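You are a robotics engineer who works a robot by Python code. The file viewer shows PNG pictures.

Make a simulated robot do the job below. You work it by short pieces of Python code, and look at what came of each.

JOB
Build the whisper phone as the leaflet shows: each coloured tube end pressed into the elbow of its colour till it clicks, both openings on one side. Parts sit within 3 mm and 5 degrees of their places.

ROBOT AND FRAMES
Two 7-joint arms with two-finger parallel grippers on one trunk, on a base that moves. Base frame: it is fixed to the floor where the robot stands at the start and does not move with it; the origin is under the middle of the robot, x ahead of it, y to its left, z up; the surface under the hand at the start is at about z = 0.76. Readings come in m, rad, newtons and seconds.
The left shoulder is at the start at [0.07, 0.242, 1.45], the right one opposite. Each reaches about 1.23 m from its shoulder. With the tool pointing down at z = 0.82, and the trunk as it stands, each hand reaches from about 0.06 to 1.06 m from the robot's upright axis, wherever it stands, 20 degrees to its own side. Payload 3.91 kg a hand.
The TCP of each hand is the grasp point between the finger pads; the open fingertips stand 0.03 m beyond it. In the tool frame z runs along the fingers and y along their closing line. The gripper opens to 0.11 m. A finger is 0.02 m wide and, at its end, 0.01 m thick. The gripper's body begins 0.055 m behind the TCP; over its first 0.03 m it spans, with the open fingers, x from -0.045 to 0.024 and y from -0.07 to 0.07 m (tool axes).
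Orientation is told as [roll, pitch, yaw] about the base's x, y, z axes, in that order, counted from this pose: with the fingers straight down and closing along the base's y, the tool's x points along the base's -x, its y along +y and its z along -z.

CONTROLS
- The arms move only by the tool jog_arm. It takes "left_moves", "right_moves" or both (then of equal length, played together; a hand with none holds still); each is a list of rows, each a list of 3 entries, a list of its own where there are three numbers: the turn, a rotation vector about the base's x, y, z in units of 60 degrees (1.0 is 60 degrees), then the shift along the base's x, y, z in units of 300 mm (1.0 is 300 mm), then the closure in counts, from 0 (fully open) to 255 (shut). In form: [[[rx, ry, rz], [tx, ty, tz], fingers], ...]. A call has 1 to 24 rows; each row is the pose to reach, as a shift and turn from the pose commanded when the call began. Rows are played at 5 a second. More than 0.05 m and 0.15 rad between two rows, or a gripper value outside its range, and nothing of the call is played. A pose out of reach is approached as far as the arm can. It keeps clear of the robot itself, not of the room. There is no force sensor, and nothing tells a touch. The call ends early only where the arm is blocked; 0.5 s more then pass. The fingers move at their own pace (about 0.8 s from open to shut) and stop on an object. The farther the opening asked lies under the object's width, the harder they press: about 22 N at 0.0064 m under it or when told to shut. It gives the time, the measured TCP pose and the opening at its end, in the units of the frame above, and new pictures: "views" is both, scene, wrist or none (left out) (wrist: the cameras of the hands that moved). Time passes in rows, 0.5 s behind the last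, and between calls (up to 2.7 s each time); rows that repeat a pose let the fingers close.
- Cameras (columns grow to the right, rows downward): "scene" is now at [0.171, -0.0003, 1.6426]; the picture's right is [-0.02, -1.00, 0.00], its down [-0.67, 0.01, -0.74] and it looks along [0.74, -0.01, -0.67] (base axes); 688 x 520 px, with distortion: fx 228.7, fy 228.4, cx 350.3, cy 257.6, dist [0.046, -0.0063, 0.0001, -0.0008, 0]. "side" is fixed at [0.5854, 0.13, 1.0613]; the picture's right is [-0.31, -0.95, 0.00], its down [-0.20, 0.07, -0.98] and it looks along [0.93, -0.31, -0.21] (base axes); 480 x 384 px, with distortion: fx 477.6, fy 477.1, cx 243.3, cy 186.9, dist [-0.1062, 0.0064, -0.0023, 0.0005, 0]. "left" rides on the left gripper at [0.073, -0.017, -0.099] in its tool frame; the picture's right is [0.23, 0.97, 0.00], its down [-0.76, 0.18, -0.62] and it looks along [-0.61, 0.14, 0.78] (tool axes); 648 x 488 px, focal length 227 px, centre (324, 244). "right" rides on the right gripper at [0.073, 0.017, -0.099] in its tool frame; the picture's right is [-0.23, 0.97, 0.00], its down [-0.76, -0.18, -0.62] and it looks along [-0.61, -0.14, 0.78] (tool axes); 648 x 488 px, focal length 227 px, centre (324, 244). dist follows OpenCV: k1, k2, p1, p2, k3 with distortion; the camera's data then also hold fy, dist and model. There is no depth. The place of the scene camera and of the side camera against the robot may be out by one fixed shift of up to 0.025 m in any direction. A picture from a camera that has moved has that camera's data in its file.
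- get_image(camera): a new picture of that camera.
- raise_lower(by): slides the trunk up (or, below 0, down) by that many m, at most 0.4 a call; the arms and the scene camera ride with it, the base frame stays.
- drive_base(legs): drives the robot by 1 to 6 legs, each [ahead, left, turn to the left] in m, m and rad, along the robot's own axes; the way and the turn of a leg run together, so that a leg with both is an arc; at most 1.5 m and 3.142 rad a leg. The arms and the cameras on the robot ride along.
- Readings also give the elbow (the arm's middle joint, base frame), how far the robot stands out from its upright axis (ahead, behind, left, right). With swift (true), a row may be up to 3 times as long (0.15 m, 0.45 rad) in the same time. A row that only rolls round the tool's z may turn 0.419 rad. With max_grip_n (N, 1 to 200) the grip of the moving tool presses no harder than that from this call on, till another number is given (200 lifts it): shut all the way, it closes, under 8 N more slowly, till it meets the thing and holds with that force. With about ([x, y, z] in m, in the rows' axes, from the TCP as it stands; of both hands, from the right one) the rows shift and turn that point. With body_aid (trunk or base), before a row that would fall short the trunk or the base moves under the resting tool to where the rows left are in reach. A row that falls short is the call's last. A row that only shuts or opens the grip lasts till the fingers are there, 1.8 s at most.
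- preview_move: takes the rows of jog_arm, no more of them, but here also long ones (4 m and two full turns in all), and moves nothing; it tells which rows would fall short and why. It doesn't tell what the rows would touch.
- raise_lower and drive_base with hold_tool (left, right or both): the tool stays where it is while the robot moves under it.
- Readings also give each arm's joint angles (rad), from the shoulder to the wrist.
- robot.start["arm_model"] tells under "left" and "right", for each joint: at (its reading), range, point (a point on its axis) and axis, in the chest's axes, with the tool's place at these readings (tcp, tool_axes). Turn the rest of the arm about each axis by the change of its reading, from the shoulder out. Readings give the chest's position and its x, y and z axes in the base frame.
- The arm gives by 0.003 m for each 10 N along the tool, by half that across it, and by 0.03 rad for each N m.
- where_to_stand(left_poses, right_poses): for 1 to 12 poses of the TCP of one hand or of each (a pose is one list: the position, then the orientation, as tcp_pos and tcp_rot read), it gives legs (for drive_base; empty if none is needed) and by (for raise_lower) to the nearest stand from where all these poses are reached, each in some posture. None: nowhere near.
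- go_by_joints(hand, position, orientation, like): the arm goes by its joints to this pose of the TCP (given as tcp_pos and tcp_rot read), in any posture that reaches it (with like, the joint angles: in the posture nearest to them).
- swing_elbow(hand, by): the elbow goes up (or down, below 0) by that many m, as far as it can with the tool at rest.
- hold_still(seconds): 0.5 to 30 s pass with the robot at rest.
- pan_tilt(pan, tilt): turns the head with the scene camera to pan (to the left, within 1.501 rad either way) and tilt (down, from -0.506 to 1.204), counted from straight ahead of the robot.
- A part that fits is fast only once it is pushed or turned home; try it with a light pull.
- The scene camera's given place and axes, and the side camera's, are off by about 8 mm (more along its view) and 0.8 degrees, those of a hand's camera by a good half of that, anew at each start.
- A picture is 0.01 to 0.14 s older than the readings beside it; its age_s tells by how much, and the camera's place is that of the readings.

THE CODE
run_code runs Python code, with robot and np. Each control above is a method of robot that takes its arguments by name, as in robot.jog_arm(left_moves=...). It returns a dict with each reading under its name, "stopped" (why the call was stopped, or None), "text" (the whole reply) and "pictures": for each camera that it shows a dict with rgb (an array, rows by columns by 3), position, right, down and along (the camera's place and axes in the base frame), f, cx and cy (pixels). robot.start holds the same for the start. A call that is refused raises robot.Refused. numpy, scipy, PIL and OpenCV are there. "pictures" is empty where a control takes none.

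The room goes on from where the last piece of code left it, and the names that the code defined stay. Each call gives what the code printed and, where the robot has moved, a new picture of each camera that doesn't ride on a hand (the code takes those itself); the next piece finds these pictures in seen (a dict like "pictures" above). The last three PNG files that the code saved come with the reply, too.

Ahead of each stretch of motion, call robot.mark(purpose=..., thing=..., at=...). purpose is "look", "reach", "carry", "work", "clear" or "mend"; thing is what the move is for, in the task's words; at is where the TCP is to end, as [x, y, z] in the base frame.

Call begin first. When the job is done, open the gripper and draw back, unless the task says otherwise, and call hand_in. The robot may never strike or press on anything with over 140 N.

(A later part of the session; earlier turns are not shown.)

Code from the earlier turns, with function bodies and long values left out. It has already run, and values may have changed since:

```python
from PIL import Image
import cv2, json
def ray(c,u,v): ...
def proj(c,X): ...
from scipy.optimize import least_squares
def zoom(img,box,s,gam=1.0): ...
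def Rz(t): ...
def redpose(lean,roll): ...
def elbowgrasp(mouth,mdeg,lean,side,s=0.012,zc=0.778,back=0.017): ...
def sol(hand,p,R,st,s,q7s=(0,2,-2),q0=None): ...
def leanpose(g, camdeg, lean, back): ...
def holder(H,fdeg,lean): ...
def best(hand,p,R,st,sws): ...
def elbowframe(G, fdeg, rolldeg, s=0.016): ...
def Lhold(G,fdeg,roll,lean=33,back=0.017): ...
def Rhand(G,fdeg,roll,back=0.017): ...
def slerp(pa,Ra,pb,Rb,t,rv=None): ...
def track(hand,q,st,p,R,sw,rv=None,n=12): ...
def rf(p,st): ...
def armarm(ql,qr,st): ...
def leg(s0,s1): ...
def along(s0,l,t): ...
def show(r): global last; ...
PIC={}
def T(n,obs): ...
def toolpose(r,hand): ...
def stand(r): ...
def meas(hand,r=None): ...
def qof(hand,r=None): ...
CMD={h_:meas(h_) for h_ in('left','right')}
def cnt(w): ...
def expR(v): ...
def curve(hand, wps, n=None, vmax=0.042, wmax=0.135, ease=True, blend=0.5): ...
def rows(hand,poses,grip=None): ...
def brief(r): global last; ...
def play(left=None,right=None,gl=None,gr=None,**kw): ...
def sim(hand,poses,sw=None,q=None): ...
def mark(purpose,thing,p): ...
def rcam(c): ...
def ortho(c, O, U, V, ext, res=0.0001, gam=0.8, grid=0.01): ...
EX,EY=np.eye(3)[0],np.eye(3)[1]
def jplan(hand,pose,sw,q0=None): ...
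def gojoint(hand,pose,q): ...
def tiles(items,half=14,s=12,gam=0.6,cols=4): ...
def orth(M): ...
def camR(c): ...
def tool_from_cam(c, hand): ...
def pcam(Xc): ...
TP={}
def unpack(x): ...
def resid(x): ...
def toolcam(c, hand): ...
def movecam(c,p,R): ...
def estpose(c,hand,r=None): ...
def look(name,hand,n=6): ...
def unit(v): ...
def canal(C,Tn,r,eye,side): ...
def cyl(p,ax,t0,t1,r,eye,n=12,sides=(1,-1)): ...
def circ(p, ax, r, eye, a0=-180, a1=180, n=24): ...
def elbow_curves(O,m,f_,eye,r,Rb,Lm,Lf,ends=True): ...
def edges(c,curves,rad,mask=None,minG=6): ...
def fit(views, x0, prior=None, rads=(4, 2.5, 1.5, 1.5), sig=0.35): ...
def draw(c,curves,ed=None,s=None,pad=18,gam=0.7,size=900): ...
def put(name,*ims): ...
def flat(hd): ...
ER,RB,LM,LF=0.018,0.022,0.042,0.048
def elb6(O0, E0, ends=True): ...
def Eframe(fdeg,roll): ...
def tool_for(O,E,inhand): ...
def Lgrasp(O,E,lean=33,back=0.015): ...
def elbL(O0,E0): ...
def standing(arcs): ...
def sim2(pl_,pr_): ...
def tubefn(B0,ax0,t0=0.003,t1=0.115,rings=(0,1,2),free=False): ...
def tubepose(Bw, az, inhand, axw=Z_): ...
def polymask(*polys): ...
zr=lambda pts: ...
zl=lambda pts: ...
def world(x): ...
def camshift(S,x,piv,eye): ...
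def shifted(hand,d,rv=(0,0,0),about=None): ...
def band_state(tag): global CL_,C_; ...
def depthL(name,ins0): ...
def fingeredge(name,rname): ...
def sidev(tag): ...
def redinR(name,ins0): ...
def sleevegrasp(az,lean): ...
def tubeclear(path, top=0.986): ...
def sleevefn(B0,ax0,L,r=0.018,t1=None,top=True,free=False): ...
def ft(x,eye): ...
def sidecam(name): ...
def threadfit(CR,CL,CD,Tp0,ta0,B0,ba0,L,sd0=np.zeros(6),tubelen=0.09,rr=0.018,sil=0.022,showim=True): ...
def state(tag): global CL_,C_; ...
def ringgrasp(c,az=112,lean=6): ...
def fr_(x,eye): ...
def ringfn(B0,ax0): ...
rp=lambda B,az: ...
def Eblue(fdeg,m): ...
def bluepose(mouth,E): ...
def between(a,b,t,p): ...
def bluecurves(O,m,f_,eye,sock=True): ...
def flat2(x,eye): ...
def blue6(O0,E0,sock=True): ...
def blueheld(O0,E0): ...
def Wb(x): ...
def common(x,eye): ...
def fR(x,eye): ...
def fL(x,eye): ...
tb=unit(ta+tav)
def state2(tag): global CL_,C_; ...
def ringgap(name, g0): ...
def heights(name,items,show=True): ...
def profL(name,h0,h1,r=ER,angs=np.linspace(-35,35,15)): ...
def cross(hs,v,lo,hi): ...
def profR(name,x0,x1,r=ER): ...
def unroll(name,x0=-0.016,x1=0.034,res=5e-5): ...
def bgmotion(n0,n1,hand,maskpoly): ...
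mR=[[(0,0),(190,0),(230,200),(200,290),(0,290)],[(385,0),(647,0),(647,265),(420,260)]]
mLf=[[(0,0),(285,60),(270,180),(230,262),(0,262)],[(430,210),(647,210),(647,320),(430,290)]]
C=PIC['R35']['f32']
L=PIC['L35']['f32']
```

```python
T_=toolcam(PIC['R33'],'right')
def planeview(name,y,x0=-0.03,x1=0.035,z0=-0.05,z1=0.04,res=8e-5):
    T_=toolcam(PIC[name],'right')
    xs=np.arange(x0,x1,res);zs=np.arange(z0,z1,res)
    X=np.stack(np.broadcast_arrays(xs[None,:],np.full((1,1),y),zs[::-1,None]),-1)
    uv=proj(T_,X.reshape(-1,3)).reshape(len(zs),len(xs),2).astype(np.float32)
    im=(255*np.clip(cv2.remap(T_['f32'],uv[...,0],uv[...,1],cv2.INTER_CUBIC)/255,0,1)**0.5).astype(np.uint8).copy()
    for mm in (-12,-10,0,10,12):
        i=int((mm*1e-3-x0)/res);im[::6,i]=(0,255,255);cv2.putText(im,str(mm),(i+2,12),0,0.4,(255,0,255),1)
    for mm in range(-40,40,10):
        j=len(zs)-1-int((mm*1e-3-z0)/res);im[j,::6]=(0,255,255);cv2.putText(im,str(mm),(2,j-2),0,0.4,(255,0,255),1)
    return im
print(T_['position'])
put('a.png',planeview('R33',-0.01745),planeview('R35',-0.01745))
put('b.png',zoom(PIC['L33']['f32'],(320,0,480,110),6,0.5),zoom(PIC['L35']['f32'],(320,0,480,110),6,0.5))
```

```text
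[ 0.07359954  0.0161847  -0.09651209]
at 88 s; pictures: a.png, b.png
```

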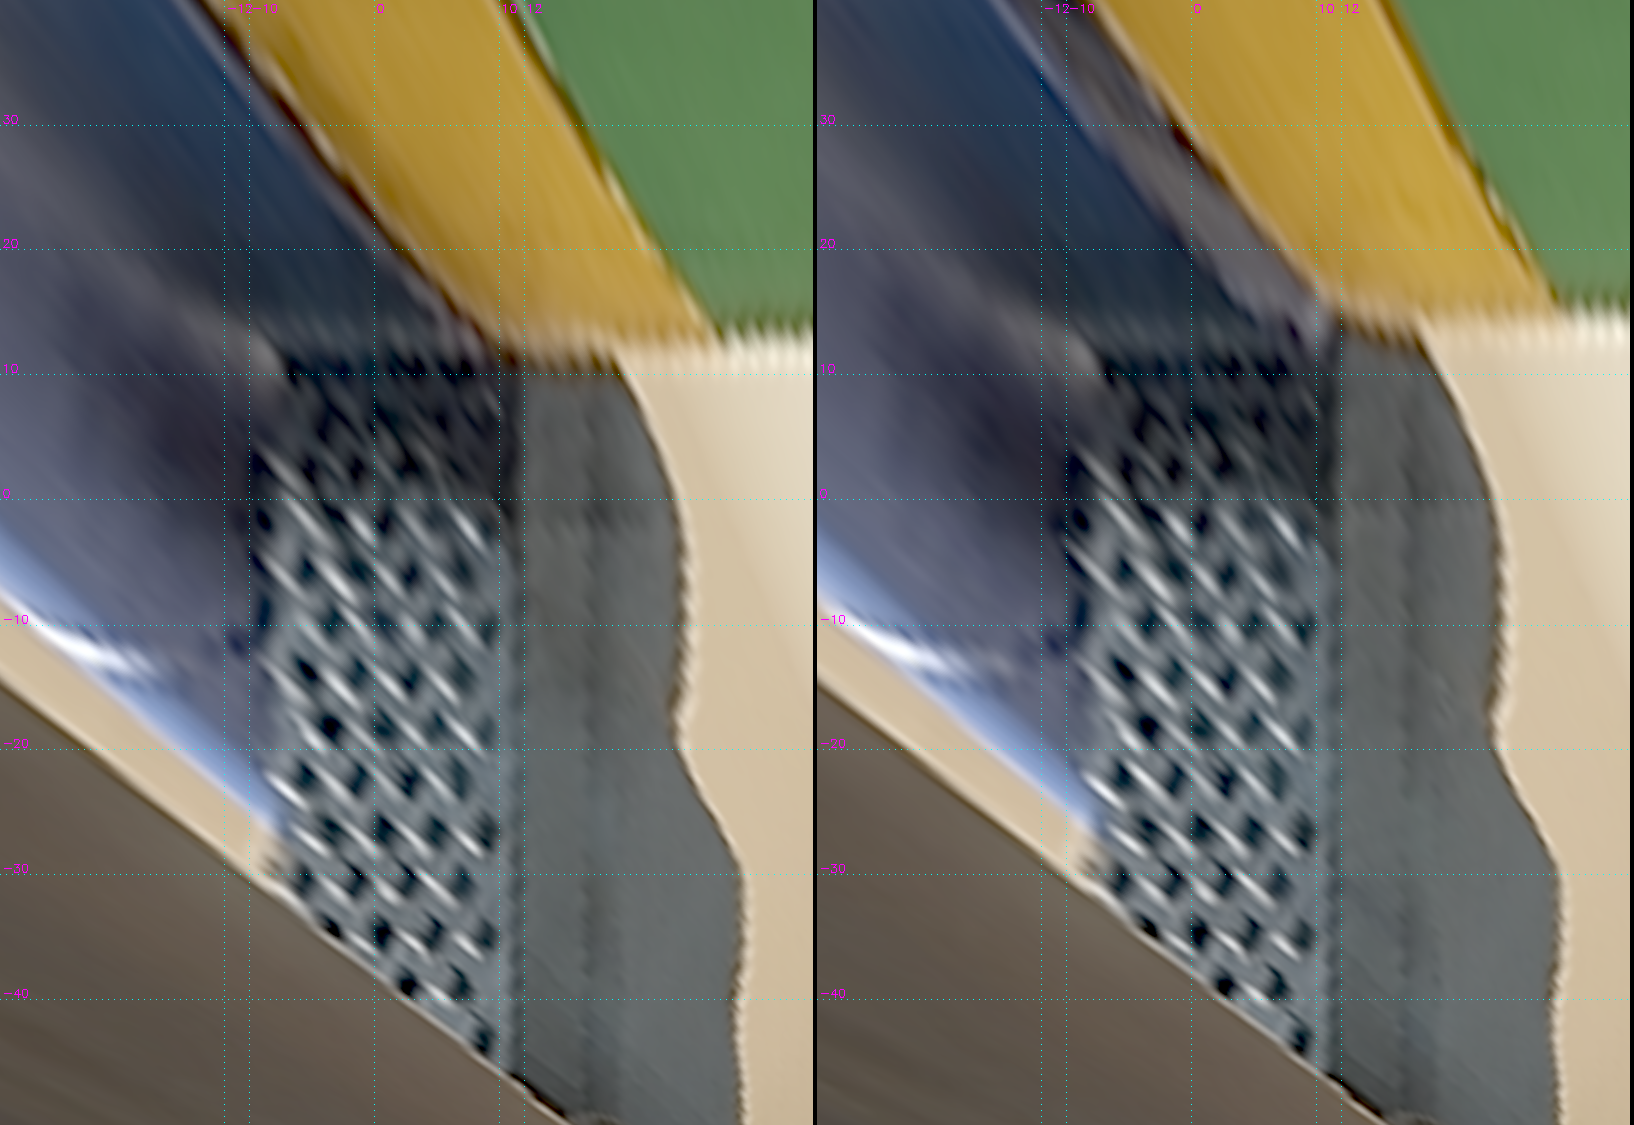

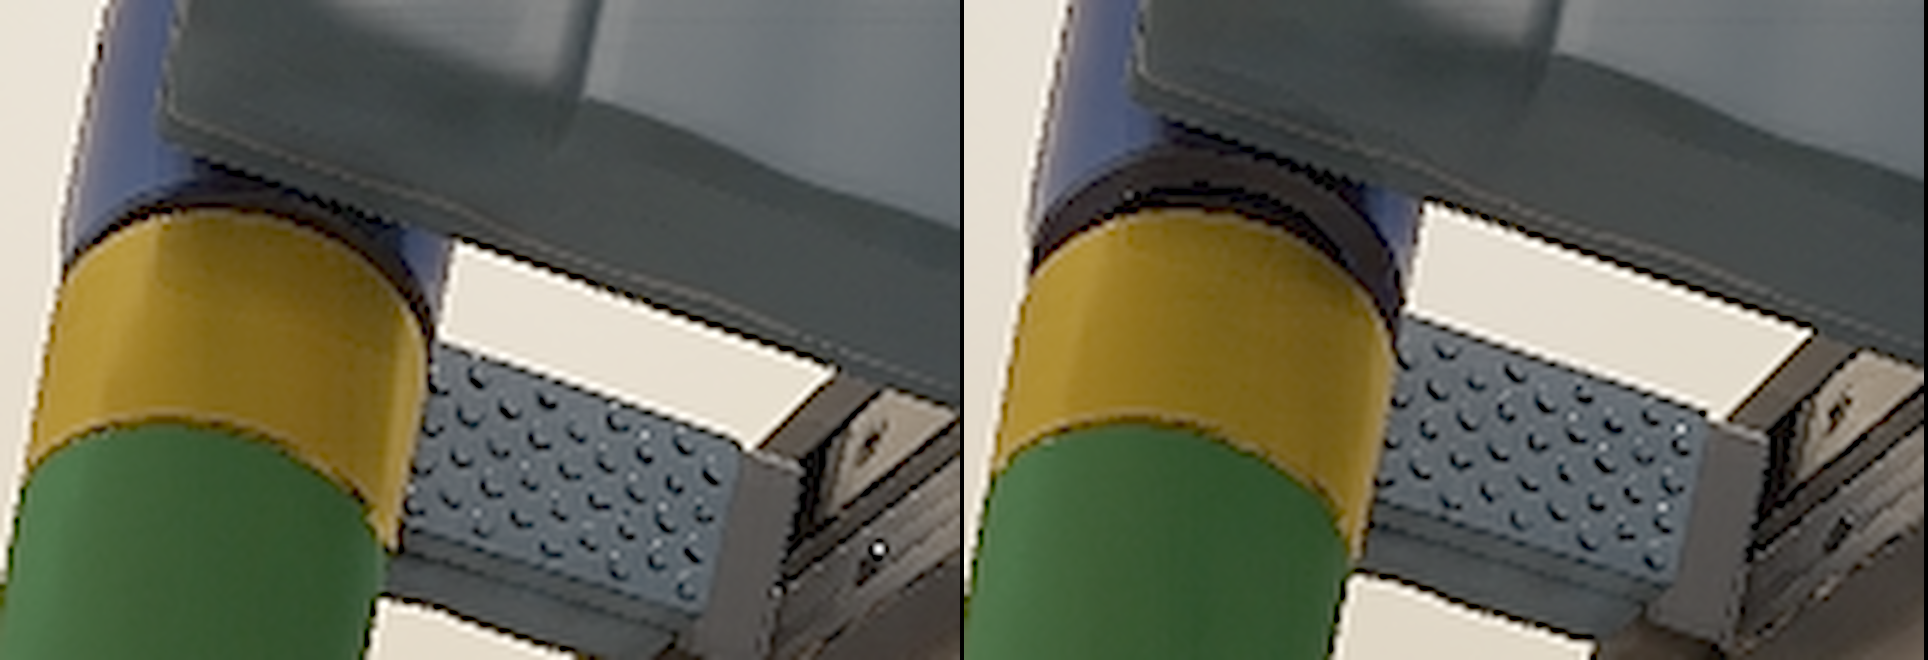

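```python
p0,R0_=CMD['right'];PRE2=(p0.copy(),R0_.copy())
ds=[0.003,0.0065,0.0095,0.0122,0.0145,0.0165,0.018]
path=[(p0-d*tb+np.array([0,0.0008,0])*max(0,(d-0.0042)/0.0138),R0_) for d in ds]
mark('mend','blue elbow onto the tube',path[-1][0])
r=play(right=path)
state2('36')
put('a.png',zoom(PIC['L33']['f32'],(320,0,480,110),6,0.5),zoom(PIC['L36']['f32'],(320,0,480,110),6,0.5))
put('b.png',np.vstack([unroll('R33'),unroll('R36')]))
print(ringgap('R33',0.0186),ringgap('R36',0.018))
```

```text
t 89.9 stopped: None stand [ 0.783  0.313 -0.598  1.45 ]
  left [ 1.1129 -0.0429  0.8556] err [ 0.2  0.3 -4.6] [ 0.79  0.07 -0.01] w 0.0353 q [ 0.127  0.396 -1.194  1.571 -2.529 -0.925 -0.393] sw 34 clr 0.023 table
  right [ 1.0969 -0.0601  0.9701] err [-0.5  0.1  7.8] [ 0.55 -0.71  0.05] w 0.0352 q [-0.4    0.654 -0.414  2.176 -0.611  0.152  0.97 ] sw 48 clr 0.1 table
["right joints allow a turn about the tool's z of: [3.84, -4.538]"]
fit n 58 rms px 0.32 x(mm) [19.05  0.2  -0.68 -1.56 -0.78] sd [0.12 0.07 0.17 2.23 0.15]
fit n 59 rms px 0.25 x(mm) [17.79  0.84 -1.12  3.83 -1.13] sd [0.1  0.07 0.17 2.23 0.15]
0.019051081543249006 0.01779200036235426
at 90 s; pictures: scene, side, o.png, a.png, b.png
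```

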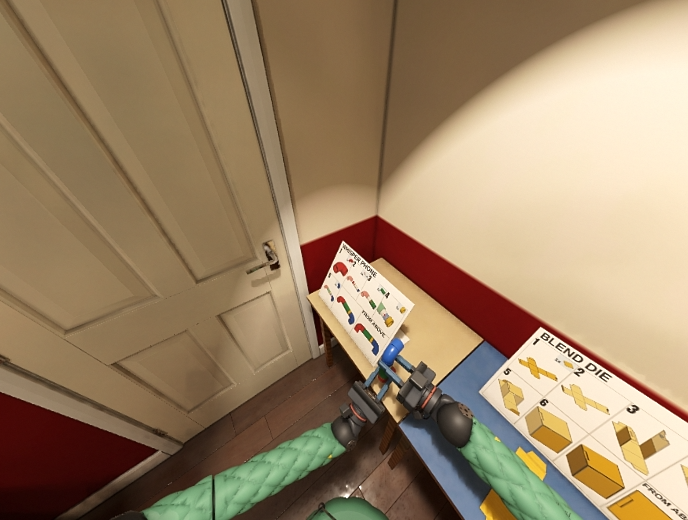

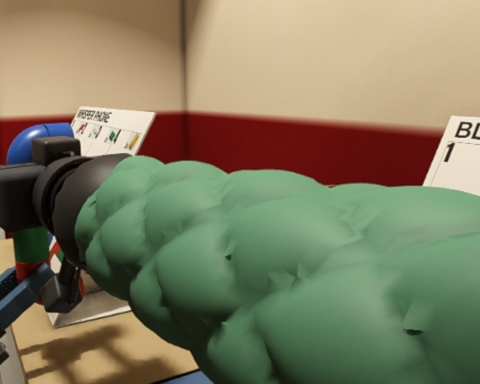

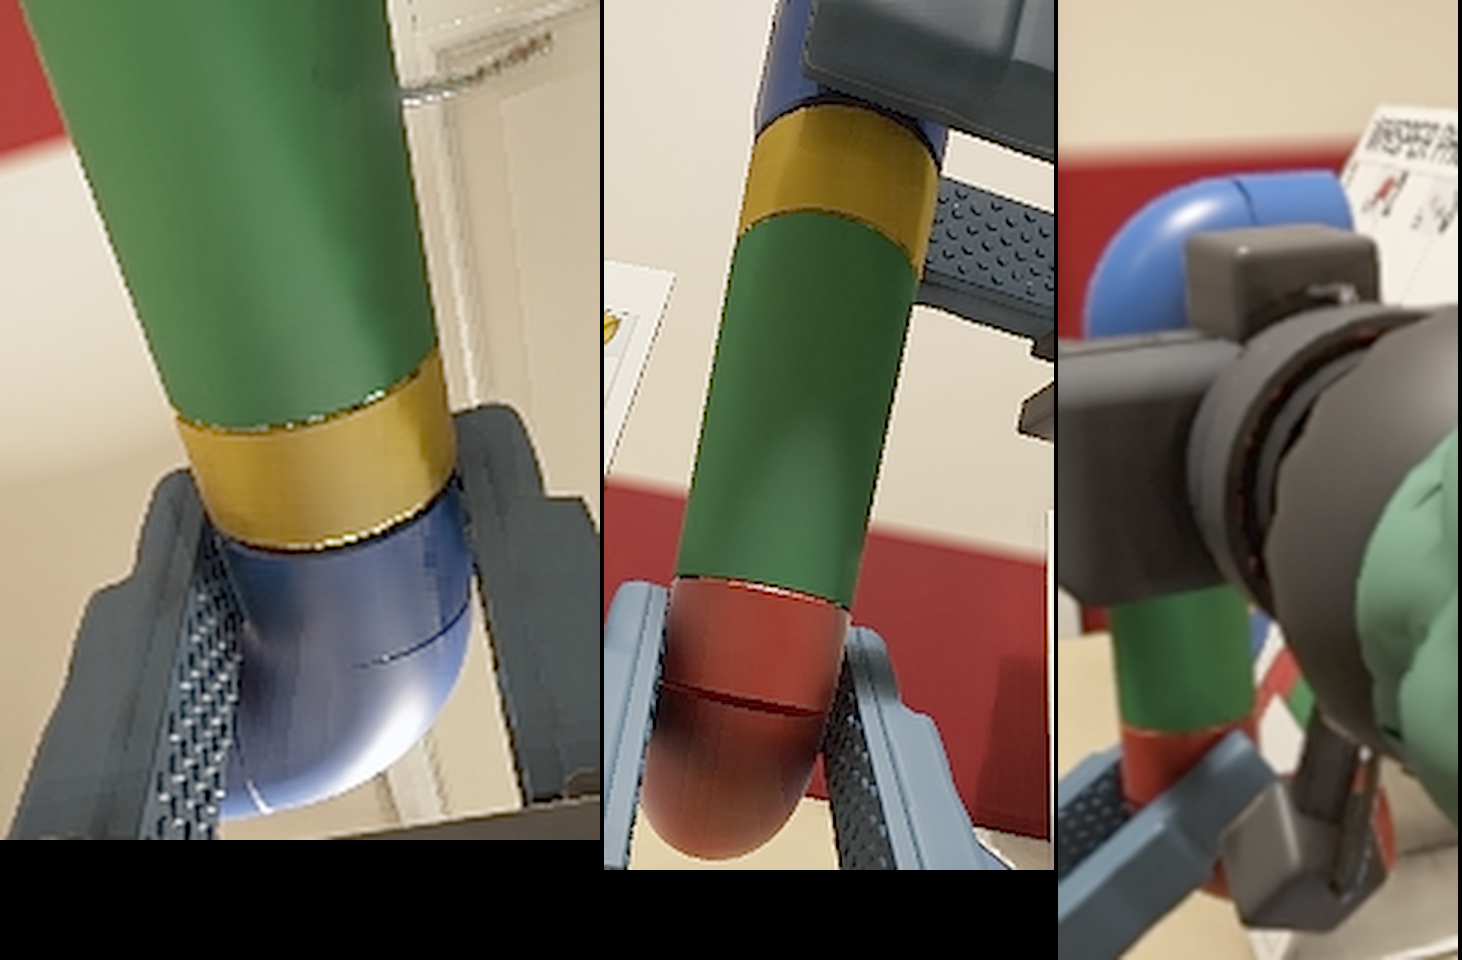

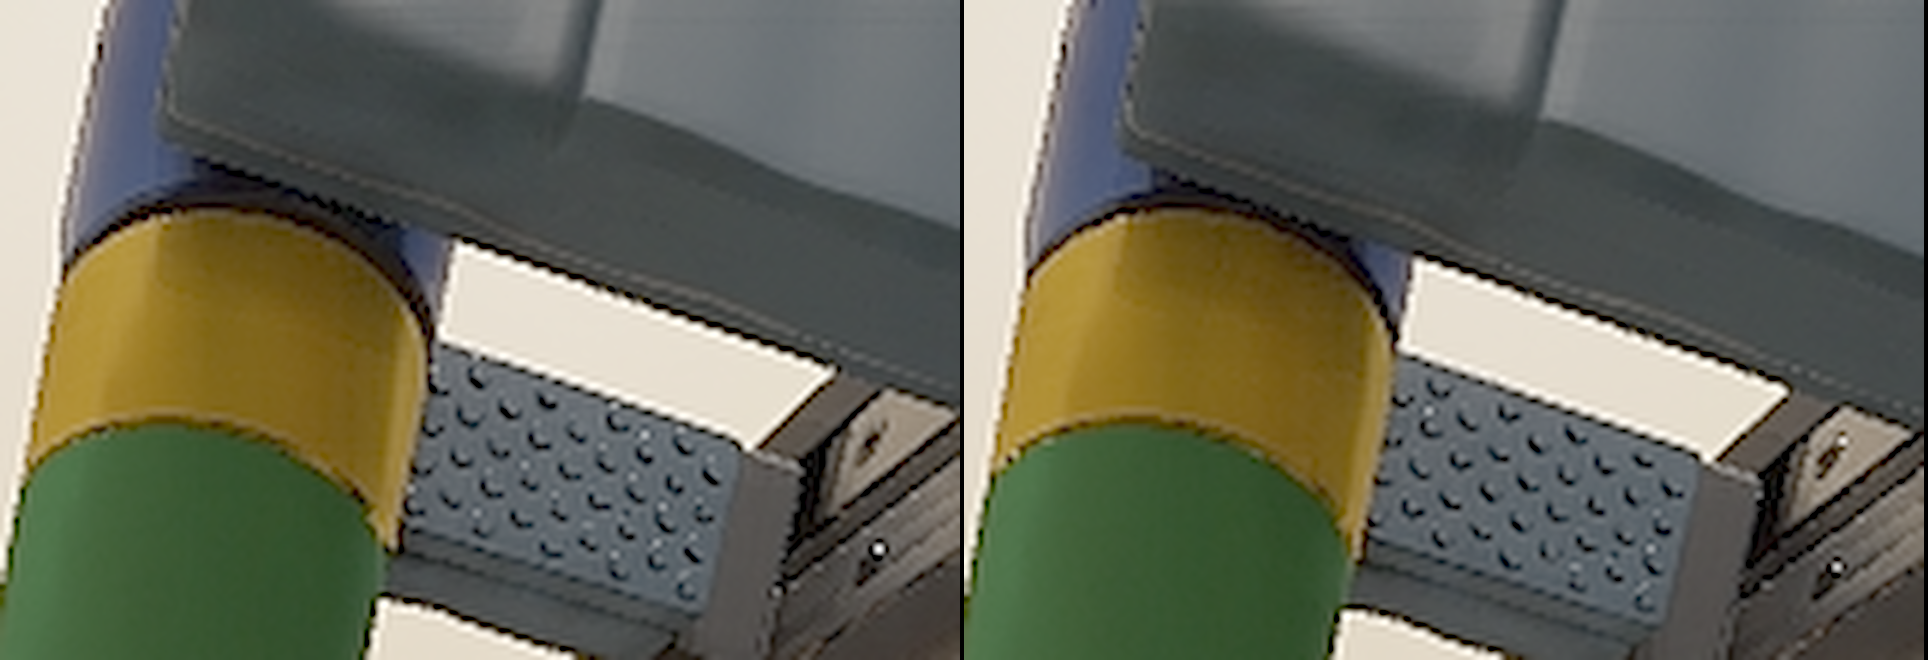

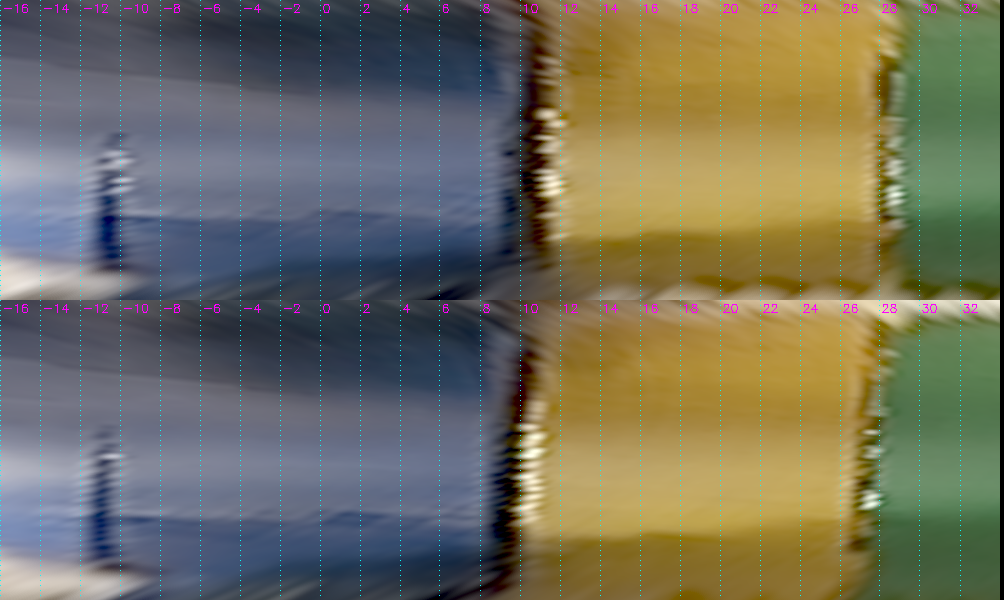

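```python
p1,R1_=CMD['right'];PRESS2=(p1.copy(),R1_.copy())
ds=[0.004,0.009,0.0125,0.015,0.0165]
path=[(p1+d*tb-np.array([0,0.0008,0])*min(1,d/0.0125),R1_) for d in ds]
mark('work','light pull on the blue elbow',path[-1][0])
r=play(right=path)
state2('37')
put('a.png',zoom(PIC['L36']['f32'],(320,0,480,110),6,0.5),zoom(PIC['L37']['f32'],(320,0,480,110),6,0.5))
put('b.png',np.vstack([unroll('R36'),unroll('R37')]))
print(ringgap('R37',0.018))
```

```text
t 91.1 stopped: None stand [ 0.783  0.313 -0.598  1.45 ]
  left [ 1.1127 -0.0443  0.8607] err [-0.  -1.1  0.5] [0.04 0.02 0.13] w 0.0353 q [ 0.129  0.394 -1.194  1.576 -2.532 -0.93  -0.393] sw 34 clr 0.025 table
  right [ 1.0986 -0.0617  0.9782] err [ 1.3 -0.8 -0.6] [ 0.26  0.13 -0.13] w 0.0349 q [-0.387  0.682 -0.431  2.197 -0.606  0.112  0.981] sw 50 clr 0.109 table
["right joints allow a turn about the tool's z of: [3.84, -4.712]"]
fit n 59 rms px 0.29 x(mm) [20.28  0.85 -1.25 -4.37 -3.3 ] sd [0.1  0.07 0.17 2.1  0.15]
0.020277152204100462
at 91 s; pictures: scene, side, o.png, a.png, b.png
```

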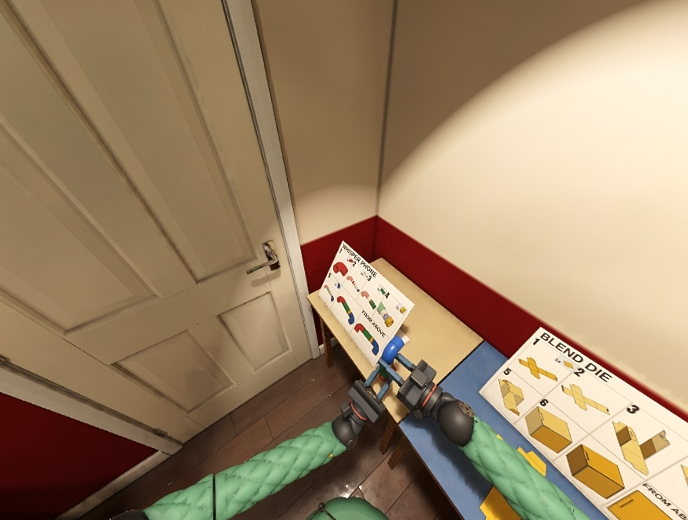

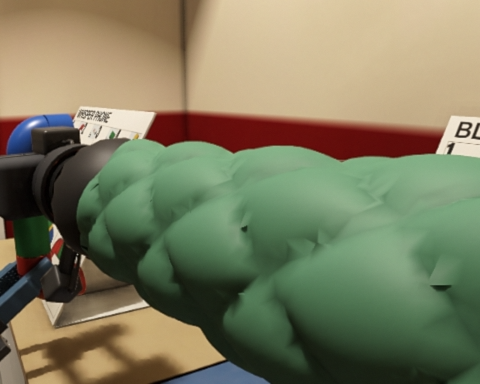

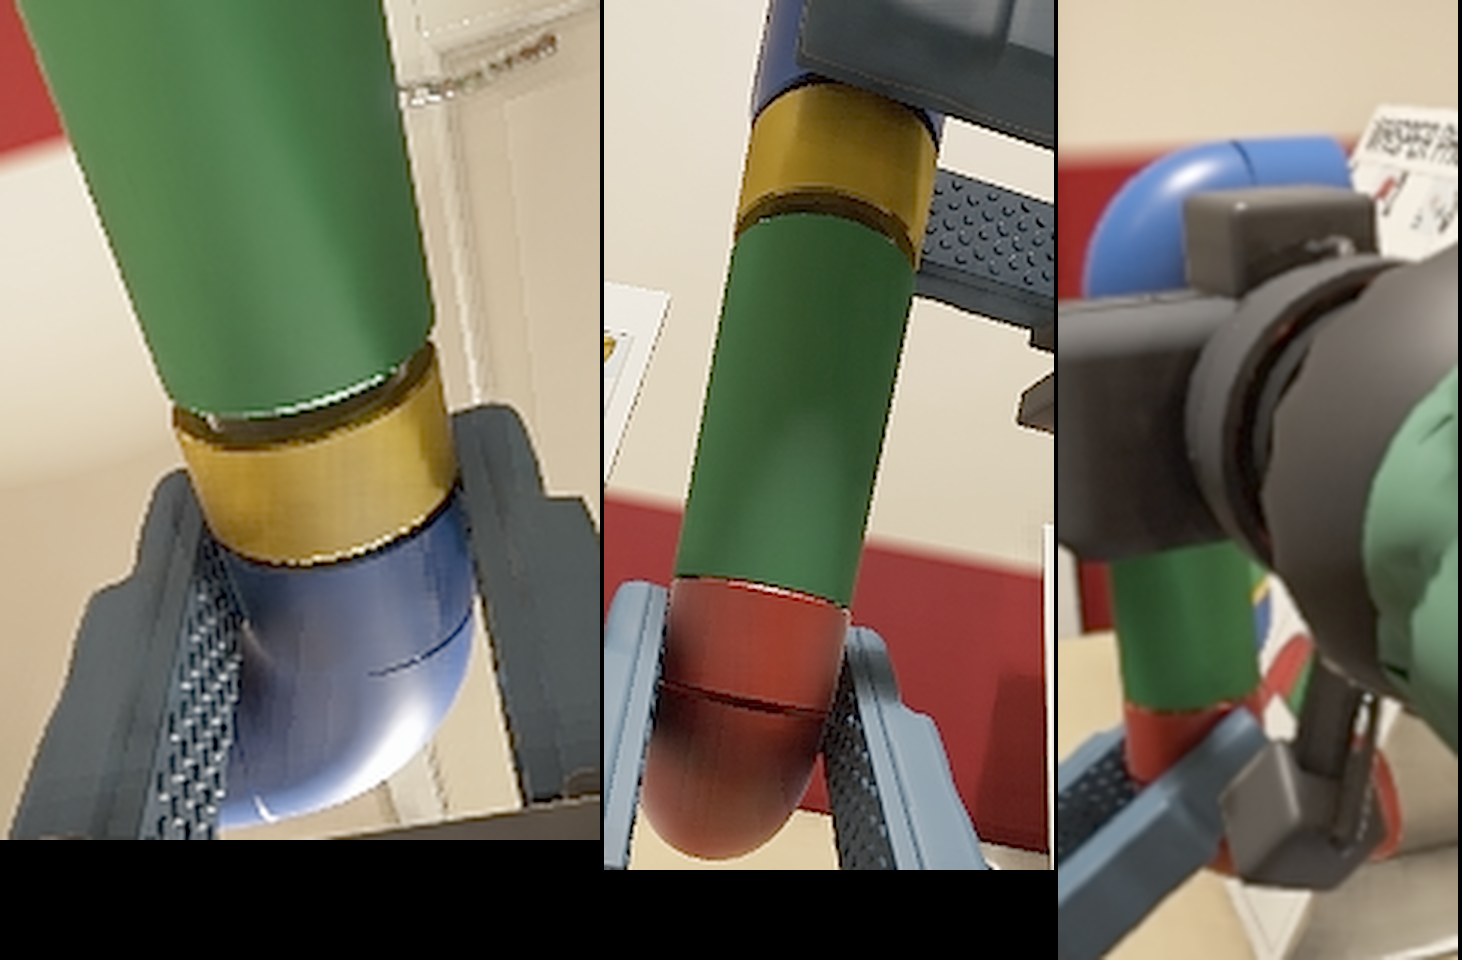

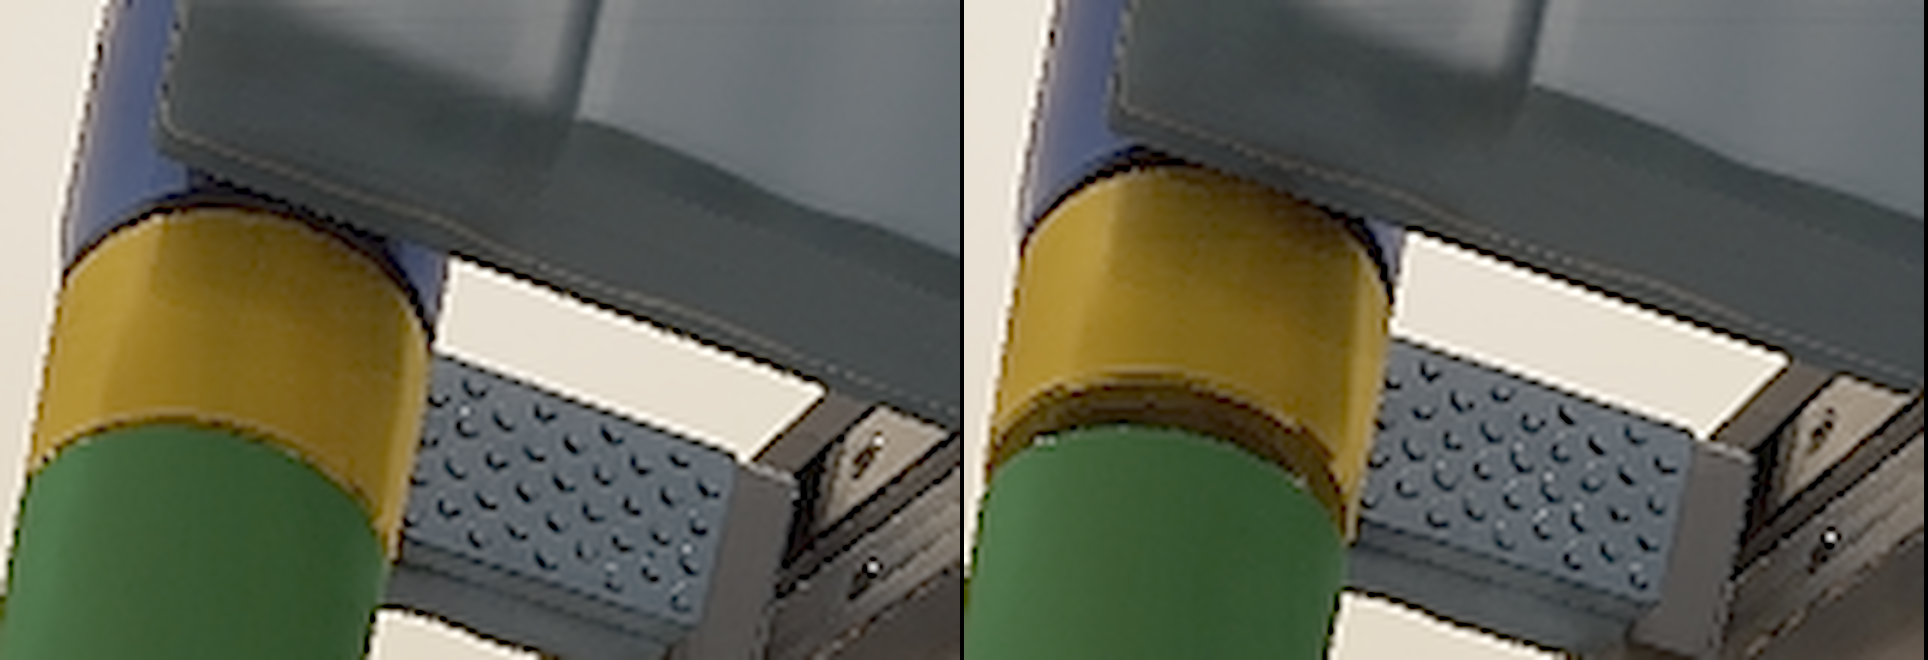

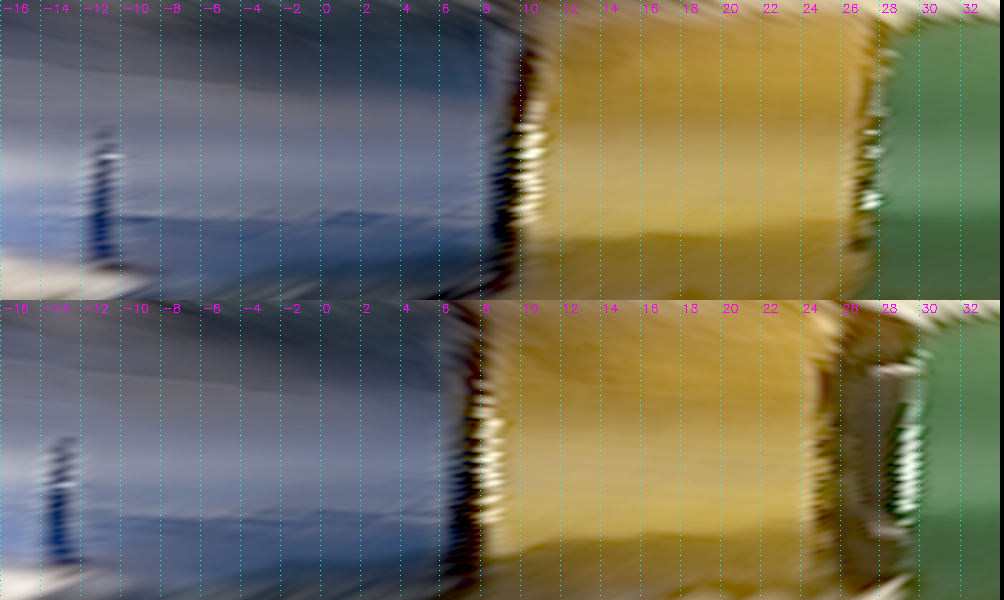

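```python
def gain(img,box,z,g,gam=0.5):
    x0,y0,x1,y1=box;a=cv2.resize(img[y0:y1,x0:x1],None,fx=z,fy=z,interpolation=cv2.INTER_CUBIC)
    return (255*np.clip(a*g/255,0,1)**gam).astype(np.uint8)
R35=(PIC['R35']['f32']+PIC['R34']['f32'])/2;L35=(PIC['L35']['f32']+PIC['L34']['f32'])/2
put('a.png',gain(R35,(285,195,365,240),12,4),gain(PIC['R37']['f32'],(278,168,358,213),12,4))
put('b.png',gain(L35,(328,15,400,60),12,5),gain(PIC['L37']['f32'],(320,50,392,95),12,5))
put('c.png',np.vstack([unroll('R32'),unroll('R33'),unroll('R35'),unroll('R37')]))
```

```text
at 91 s; pictures: a.png, b.png, c.png
```

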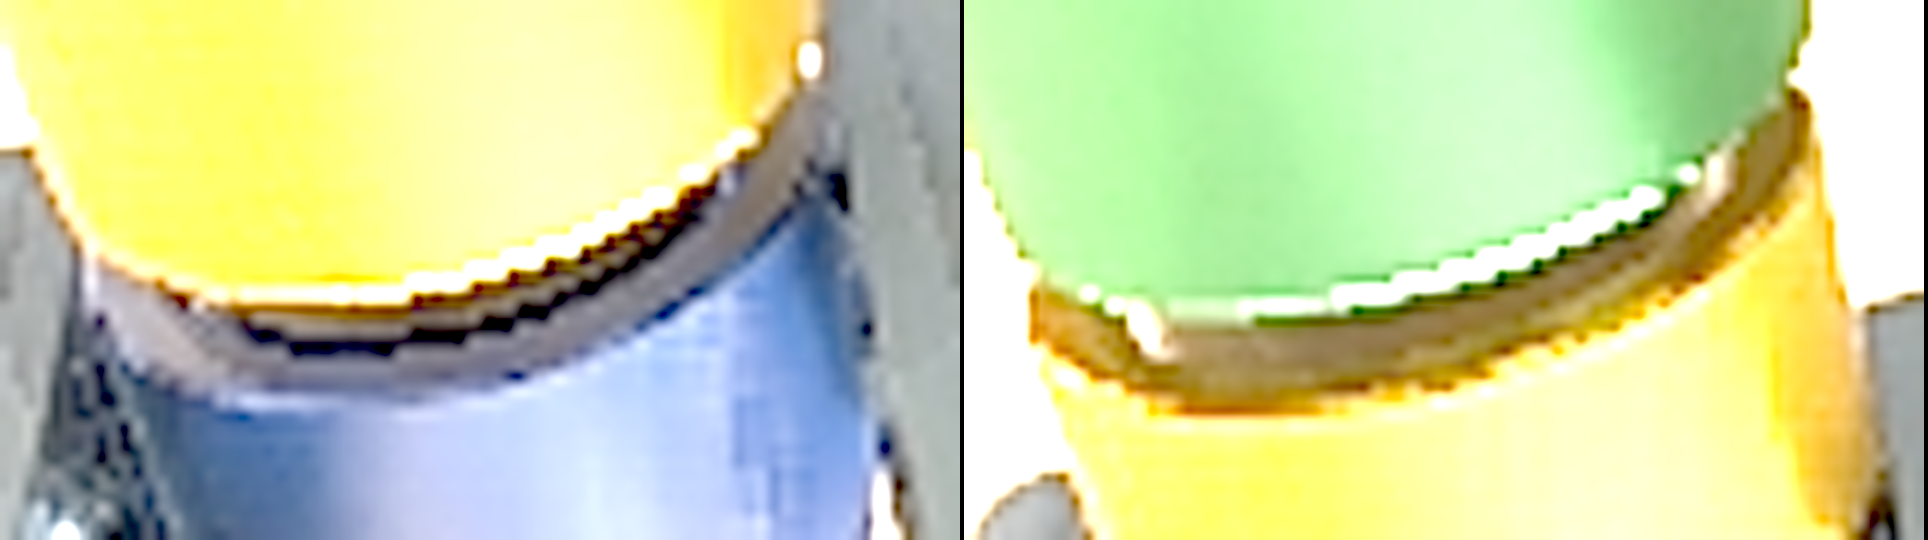

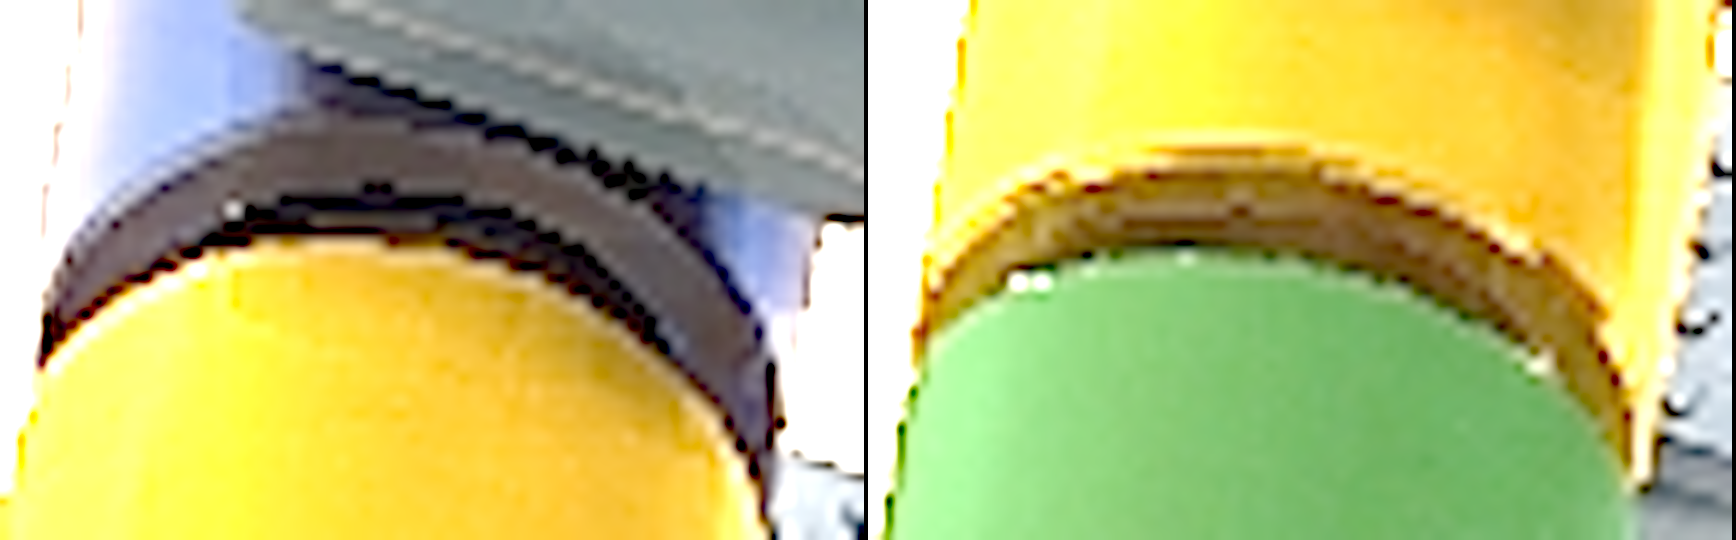

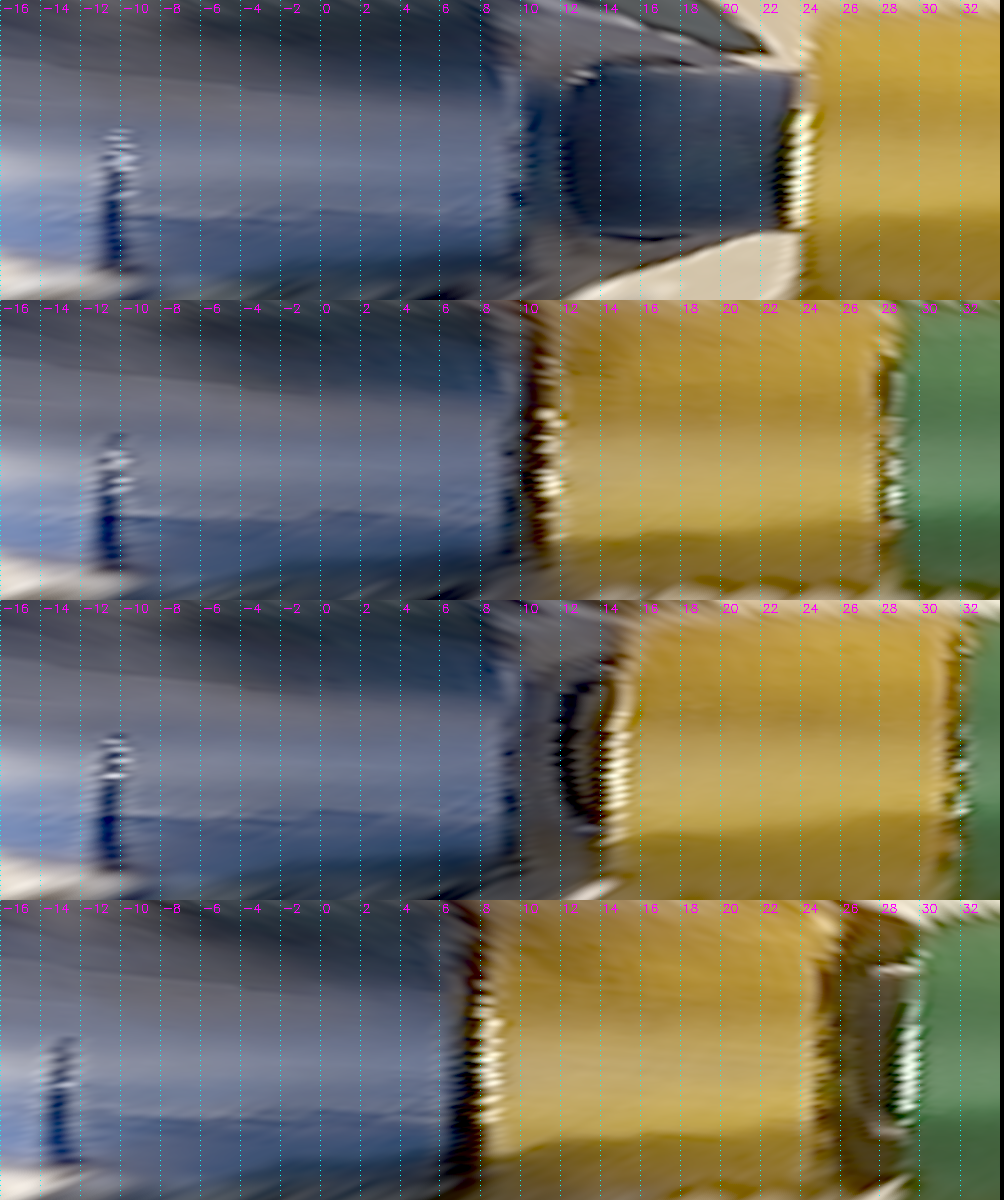

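```python
put('a.png',*[zoom(PIC[k]['f32'],(285,150,390,250),4,0.6) for k in ('L14','L15','L16','L17')])
put('b.png',*[zoom(PIC[k]['f32'],(290,0,420,230),3,0.6) for k in ('L15','L16','L17','L18','L28')])
```

```text
at 91 s; pictures: a.png, b.png
```

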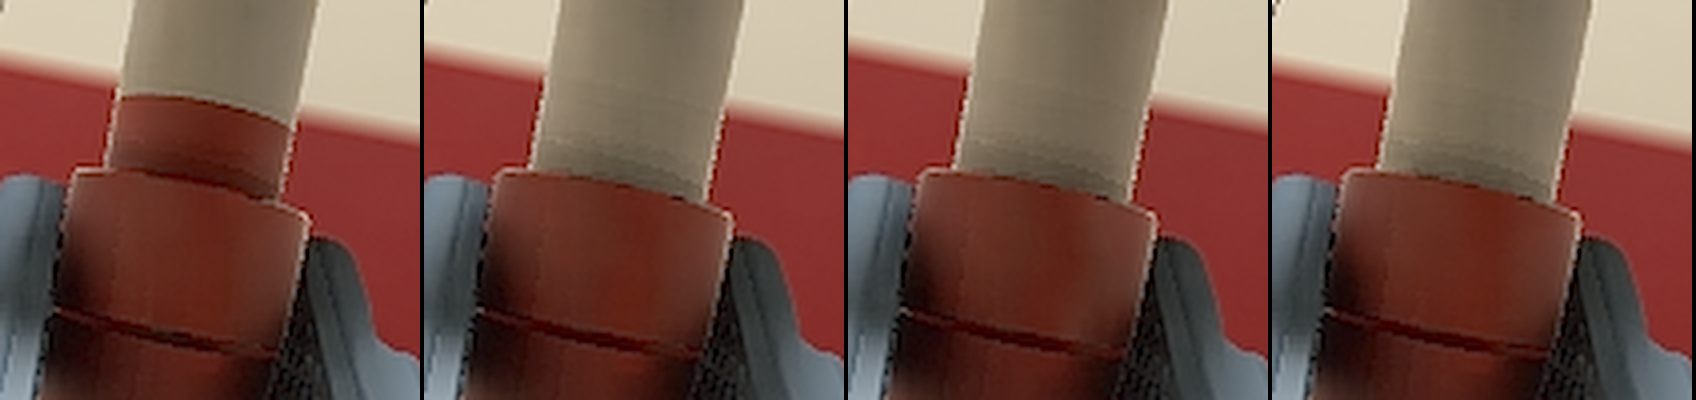

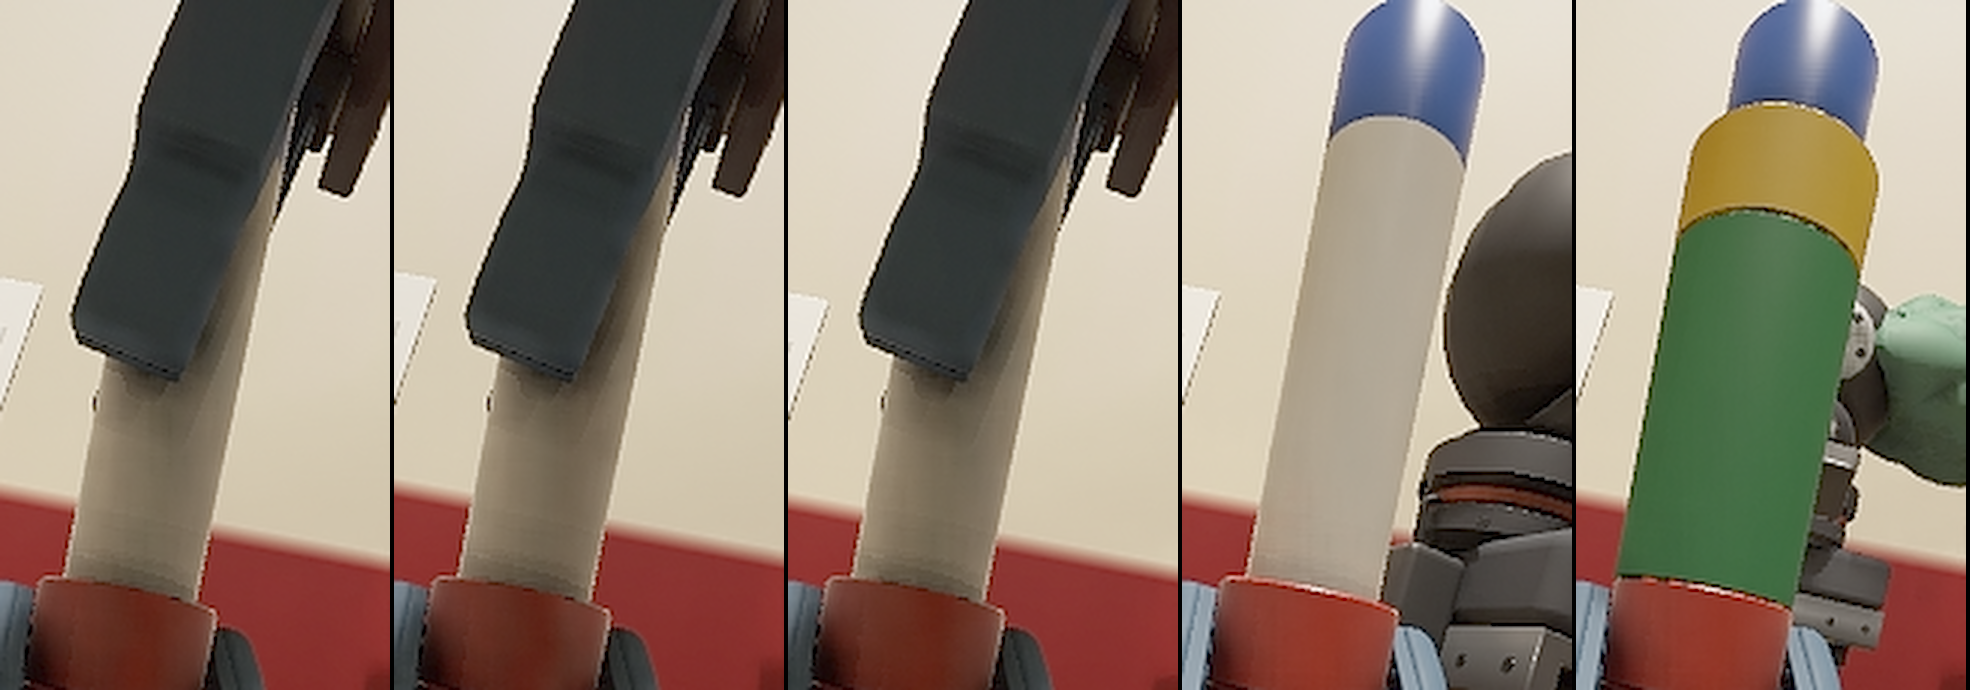

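```python
print([k for k in PIC if k not in TP])
ims=[cv2.resize(PIC[k]['rgb'],(486,366)) for k in ('L2','L8','L10','L11','L18','R31','R2','R8')]
Image.fromarray(np.vstack([np.hstack(ims[:4]),np.hstack(ims[4:])])).save('a.png')
import os;print(sorted(os.listdir('.')))
```

```text
['S0', 'S1', 'L1', 'R1', 'S2', 'D2', 'D3', 'D8', 'D11', 'D13', 'D14', 'D15', 'D16', 'D17', 'D18', 'D19', 'D20', 'D21', 'D22', 'D23', 'D25', 'D26', 'D27', 'D28', 'D31', 'D32', 'D33', 'D34', 'D35', 'D36', 'D37']
['.link', '.mark', '.new', '.shown', 'a.png', 'b.png', 'c.png', 'd.png', 'l.png', 'leaf.png', 'now.json', 'o.png', 'o2.png', 'p.png', 'parts.png', 'pics', 'printed.txt', 'r.png', 's.png', 'sc.png', 'side.png', 't.png', 't2.png']
at 91 s; pictures: a.png
```

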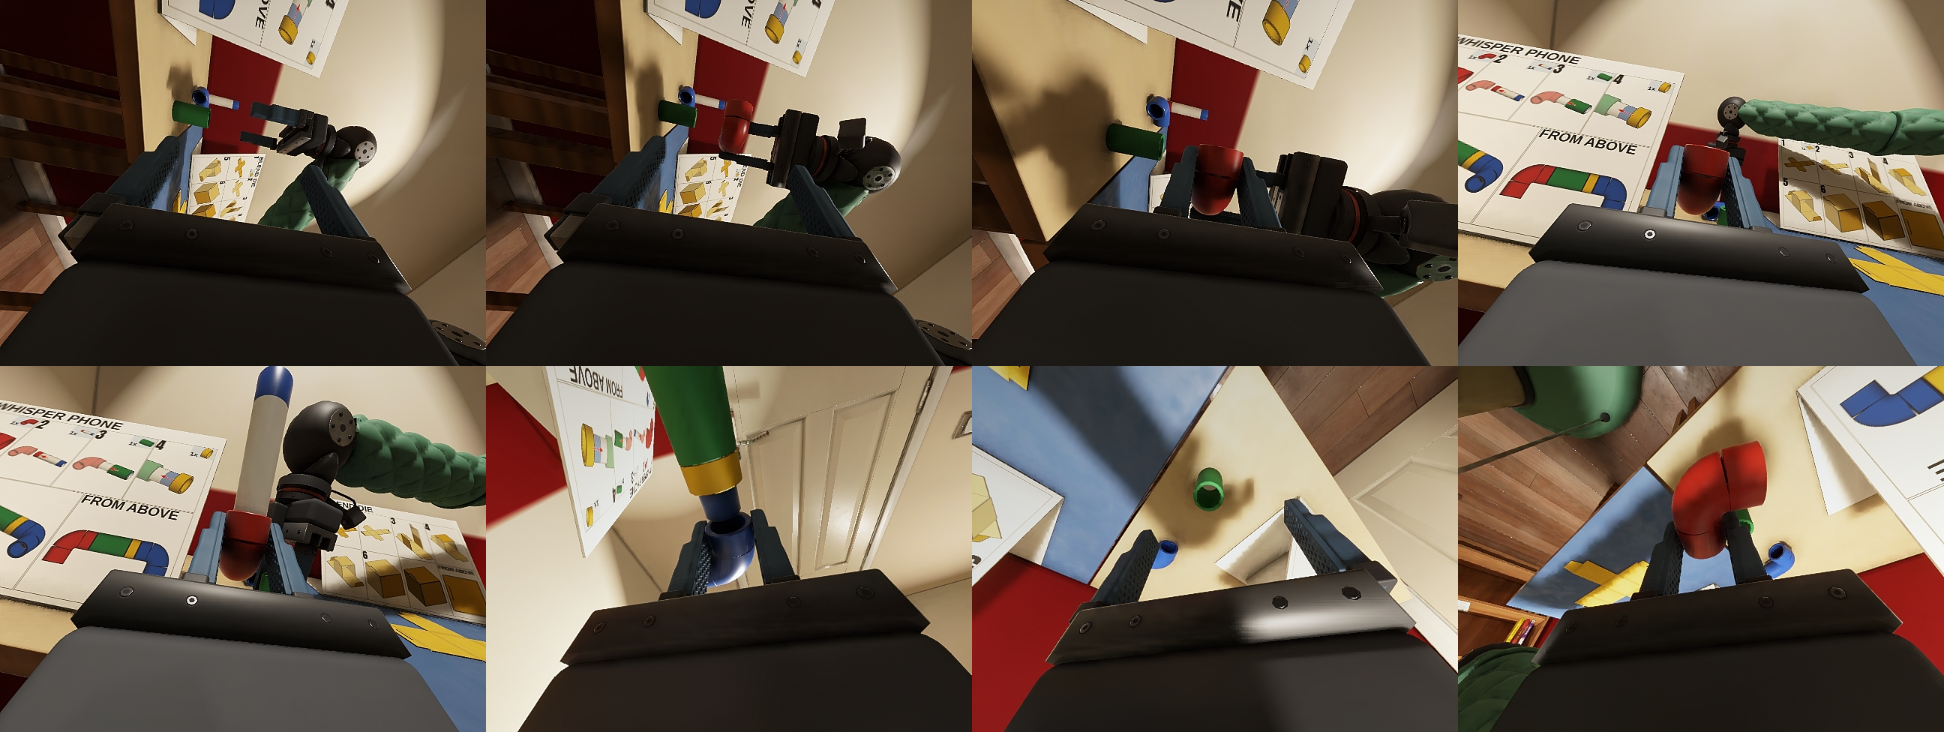

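View leaf.png

```text
The path leaf.png is not an absolute path, it should start with `/`. Maybe you meant /leaf.png?
```

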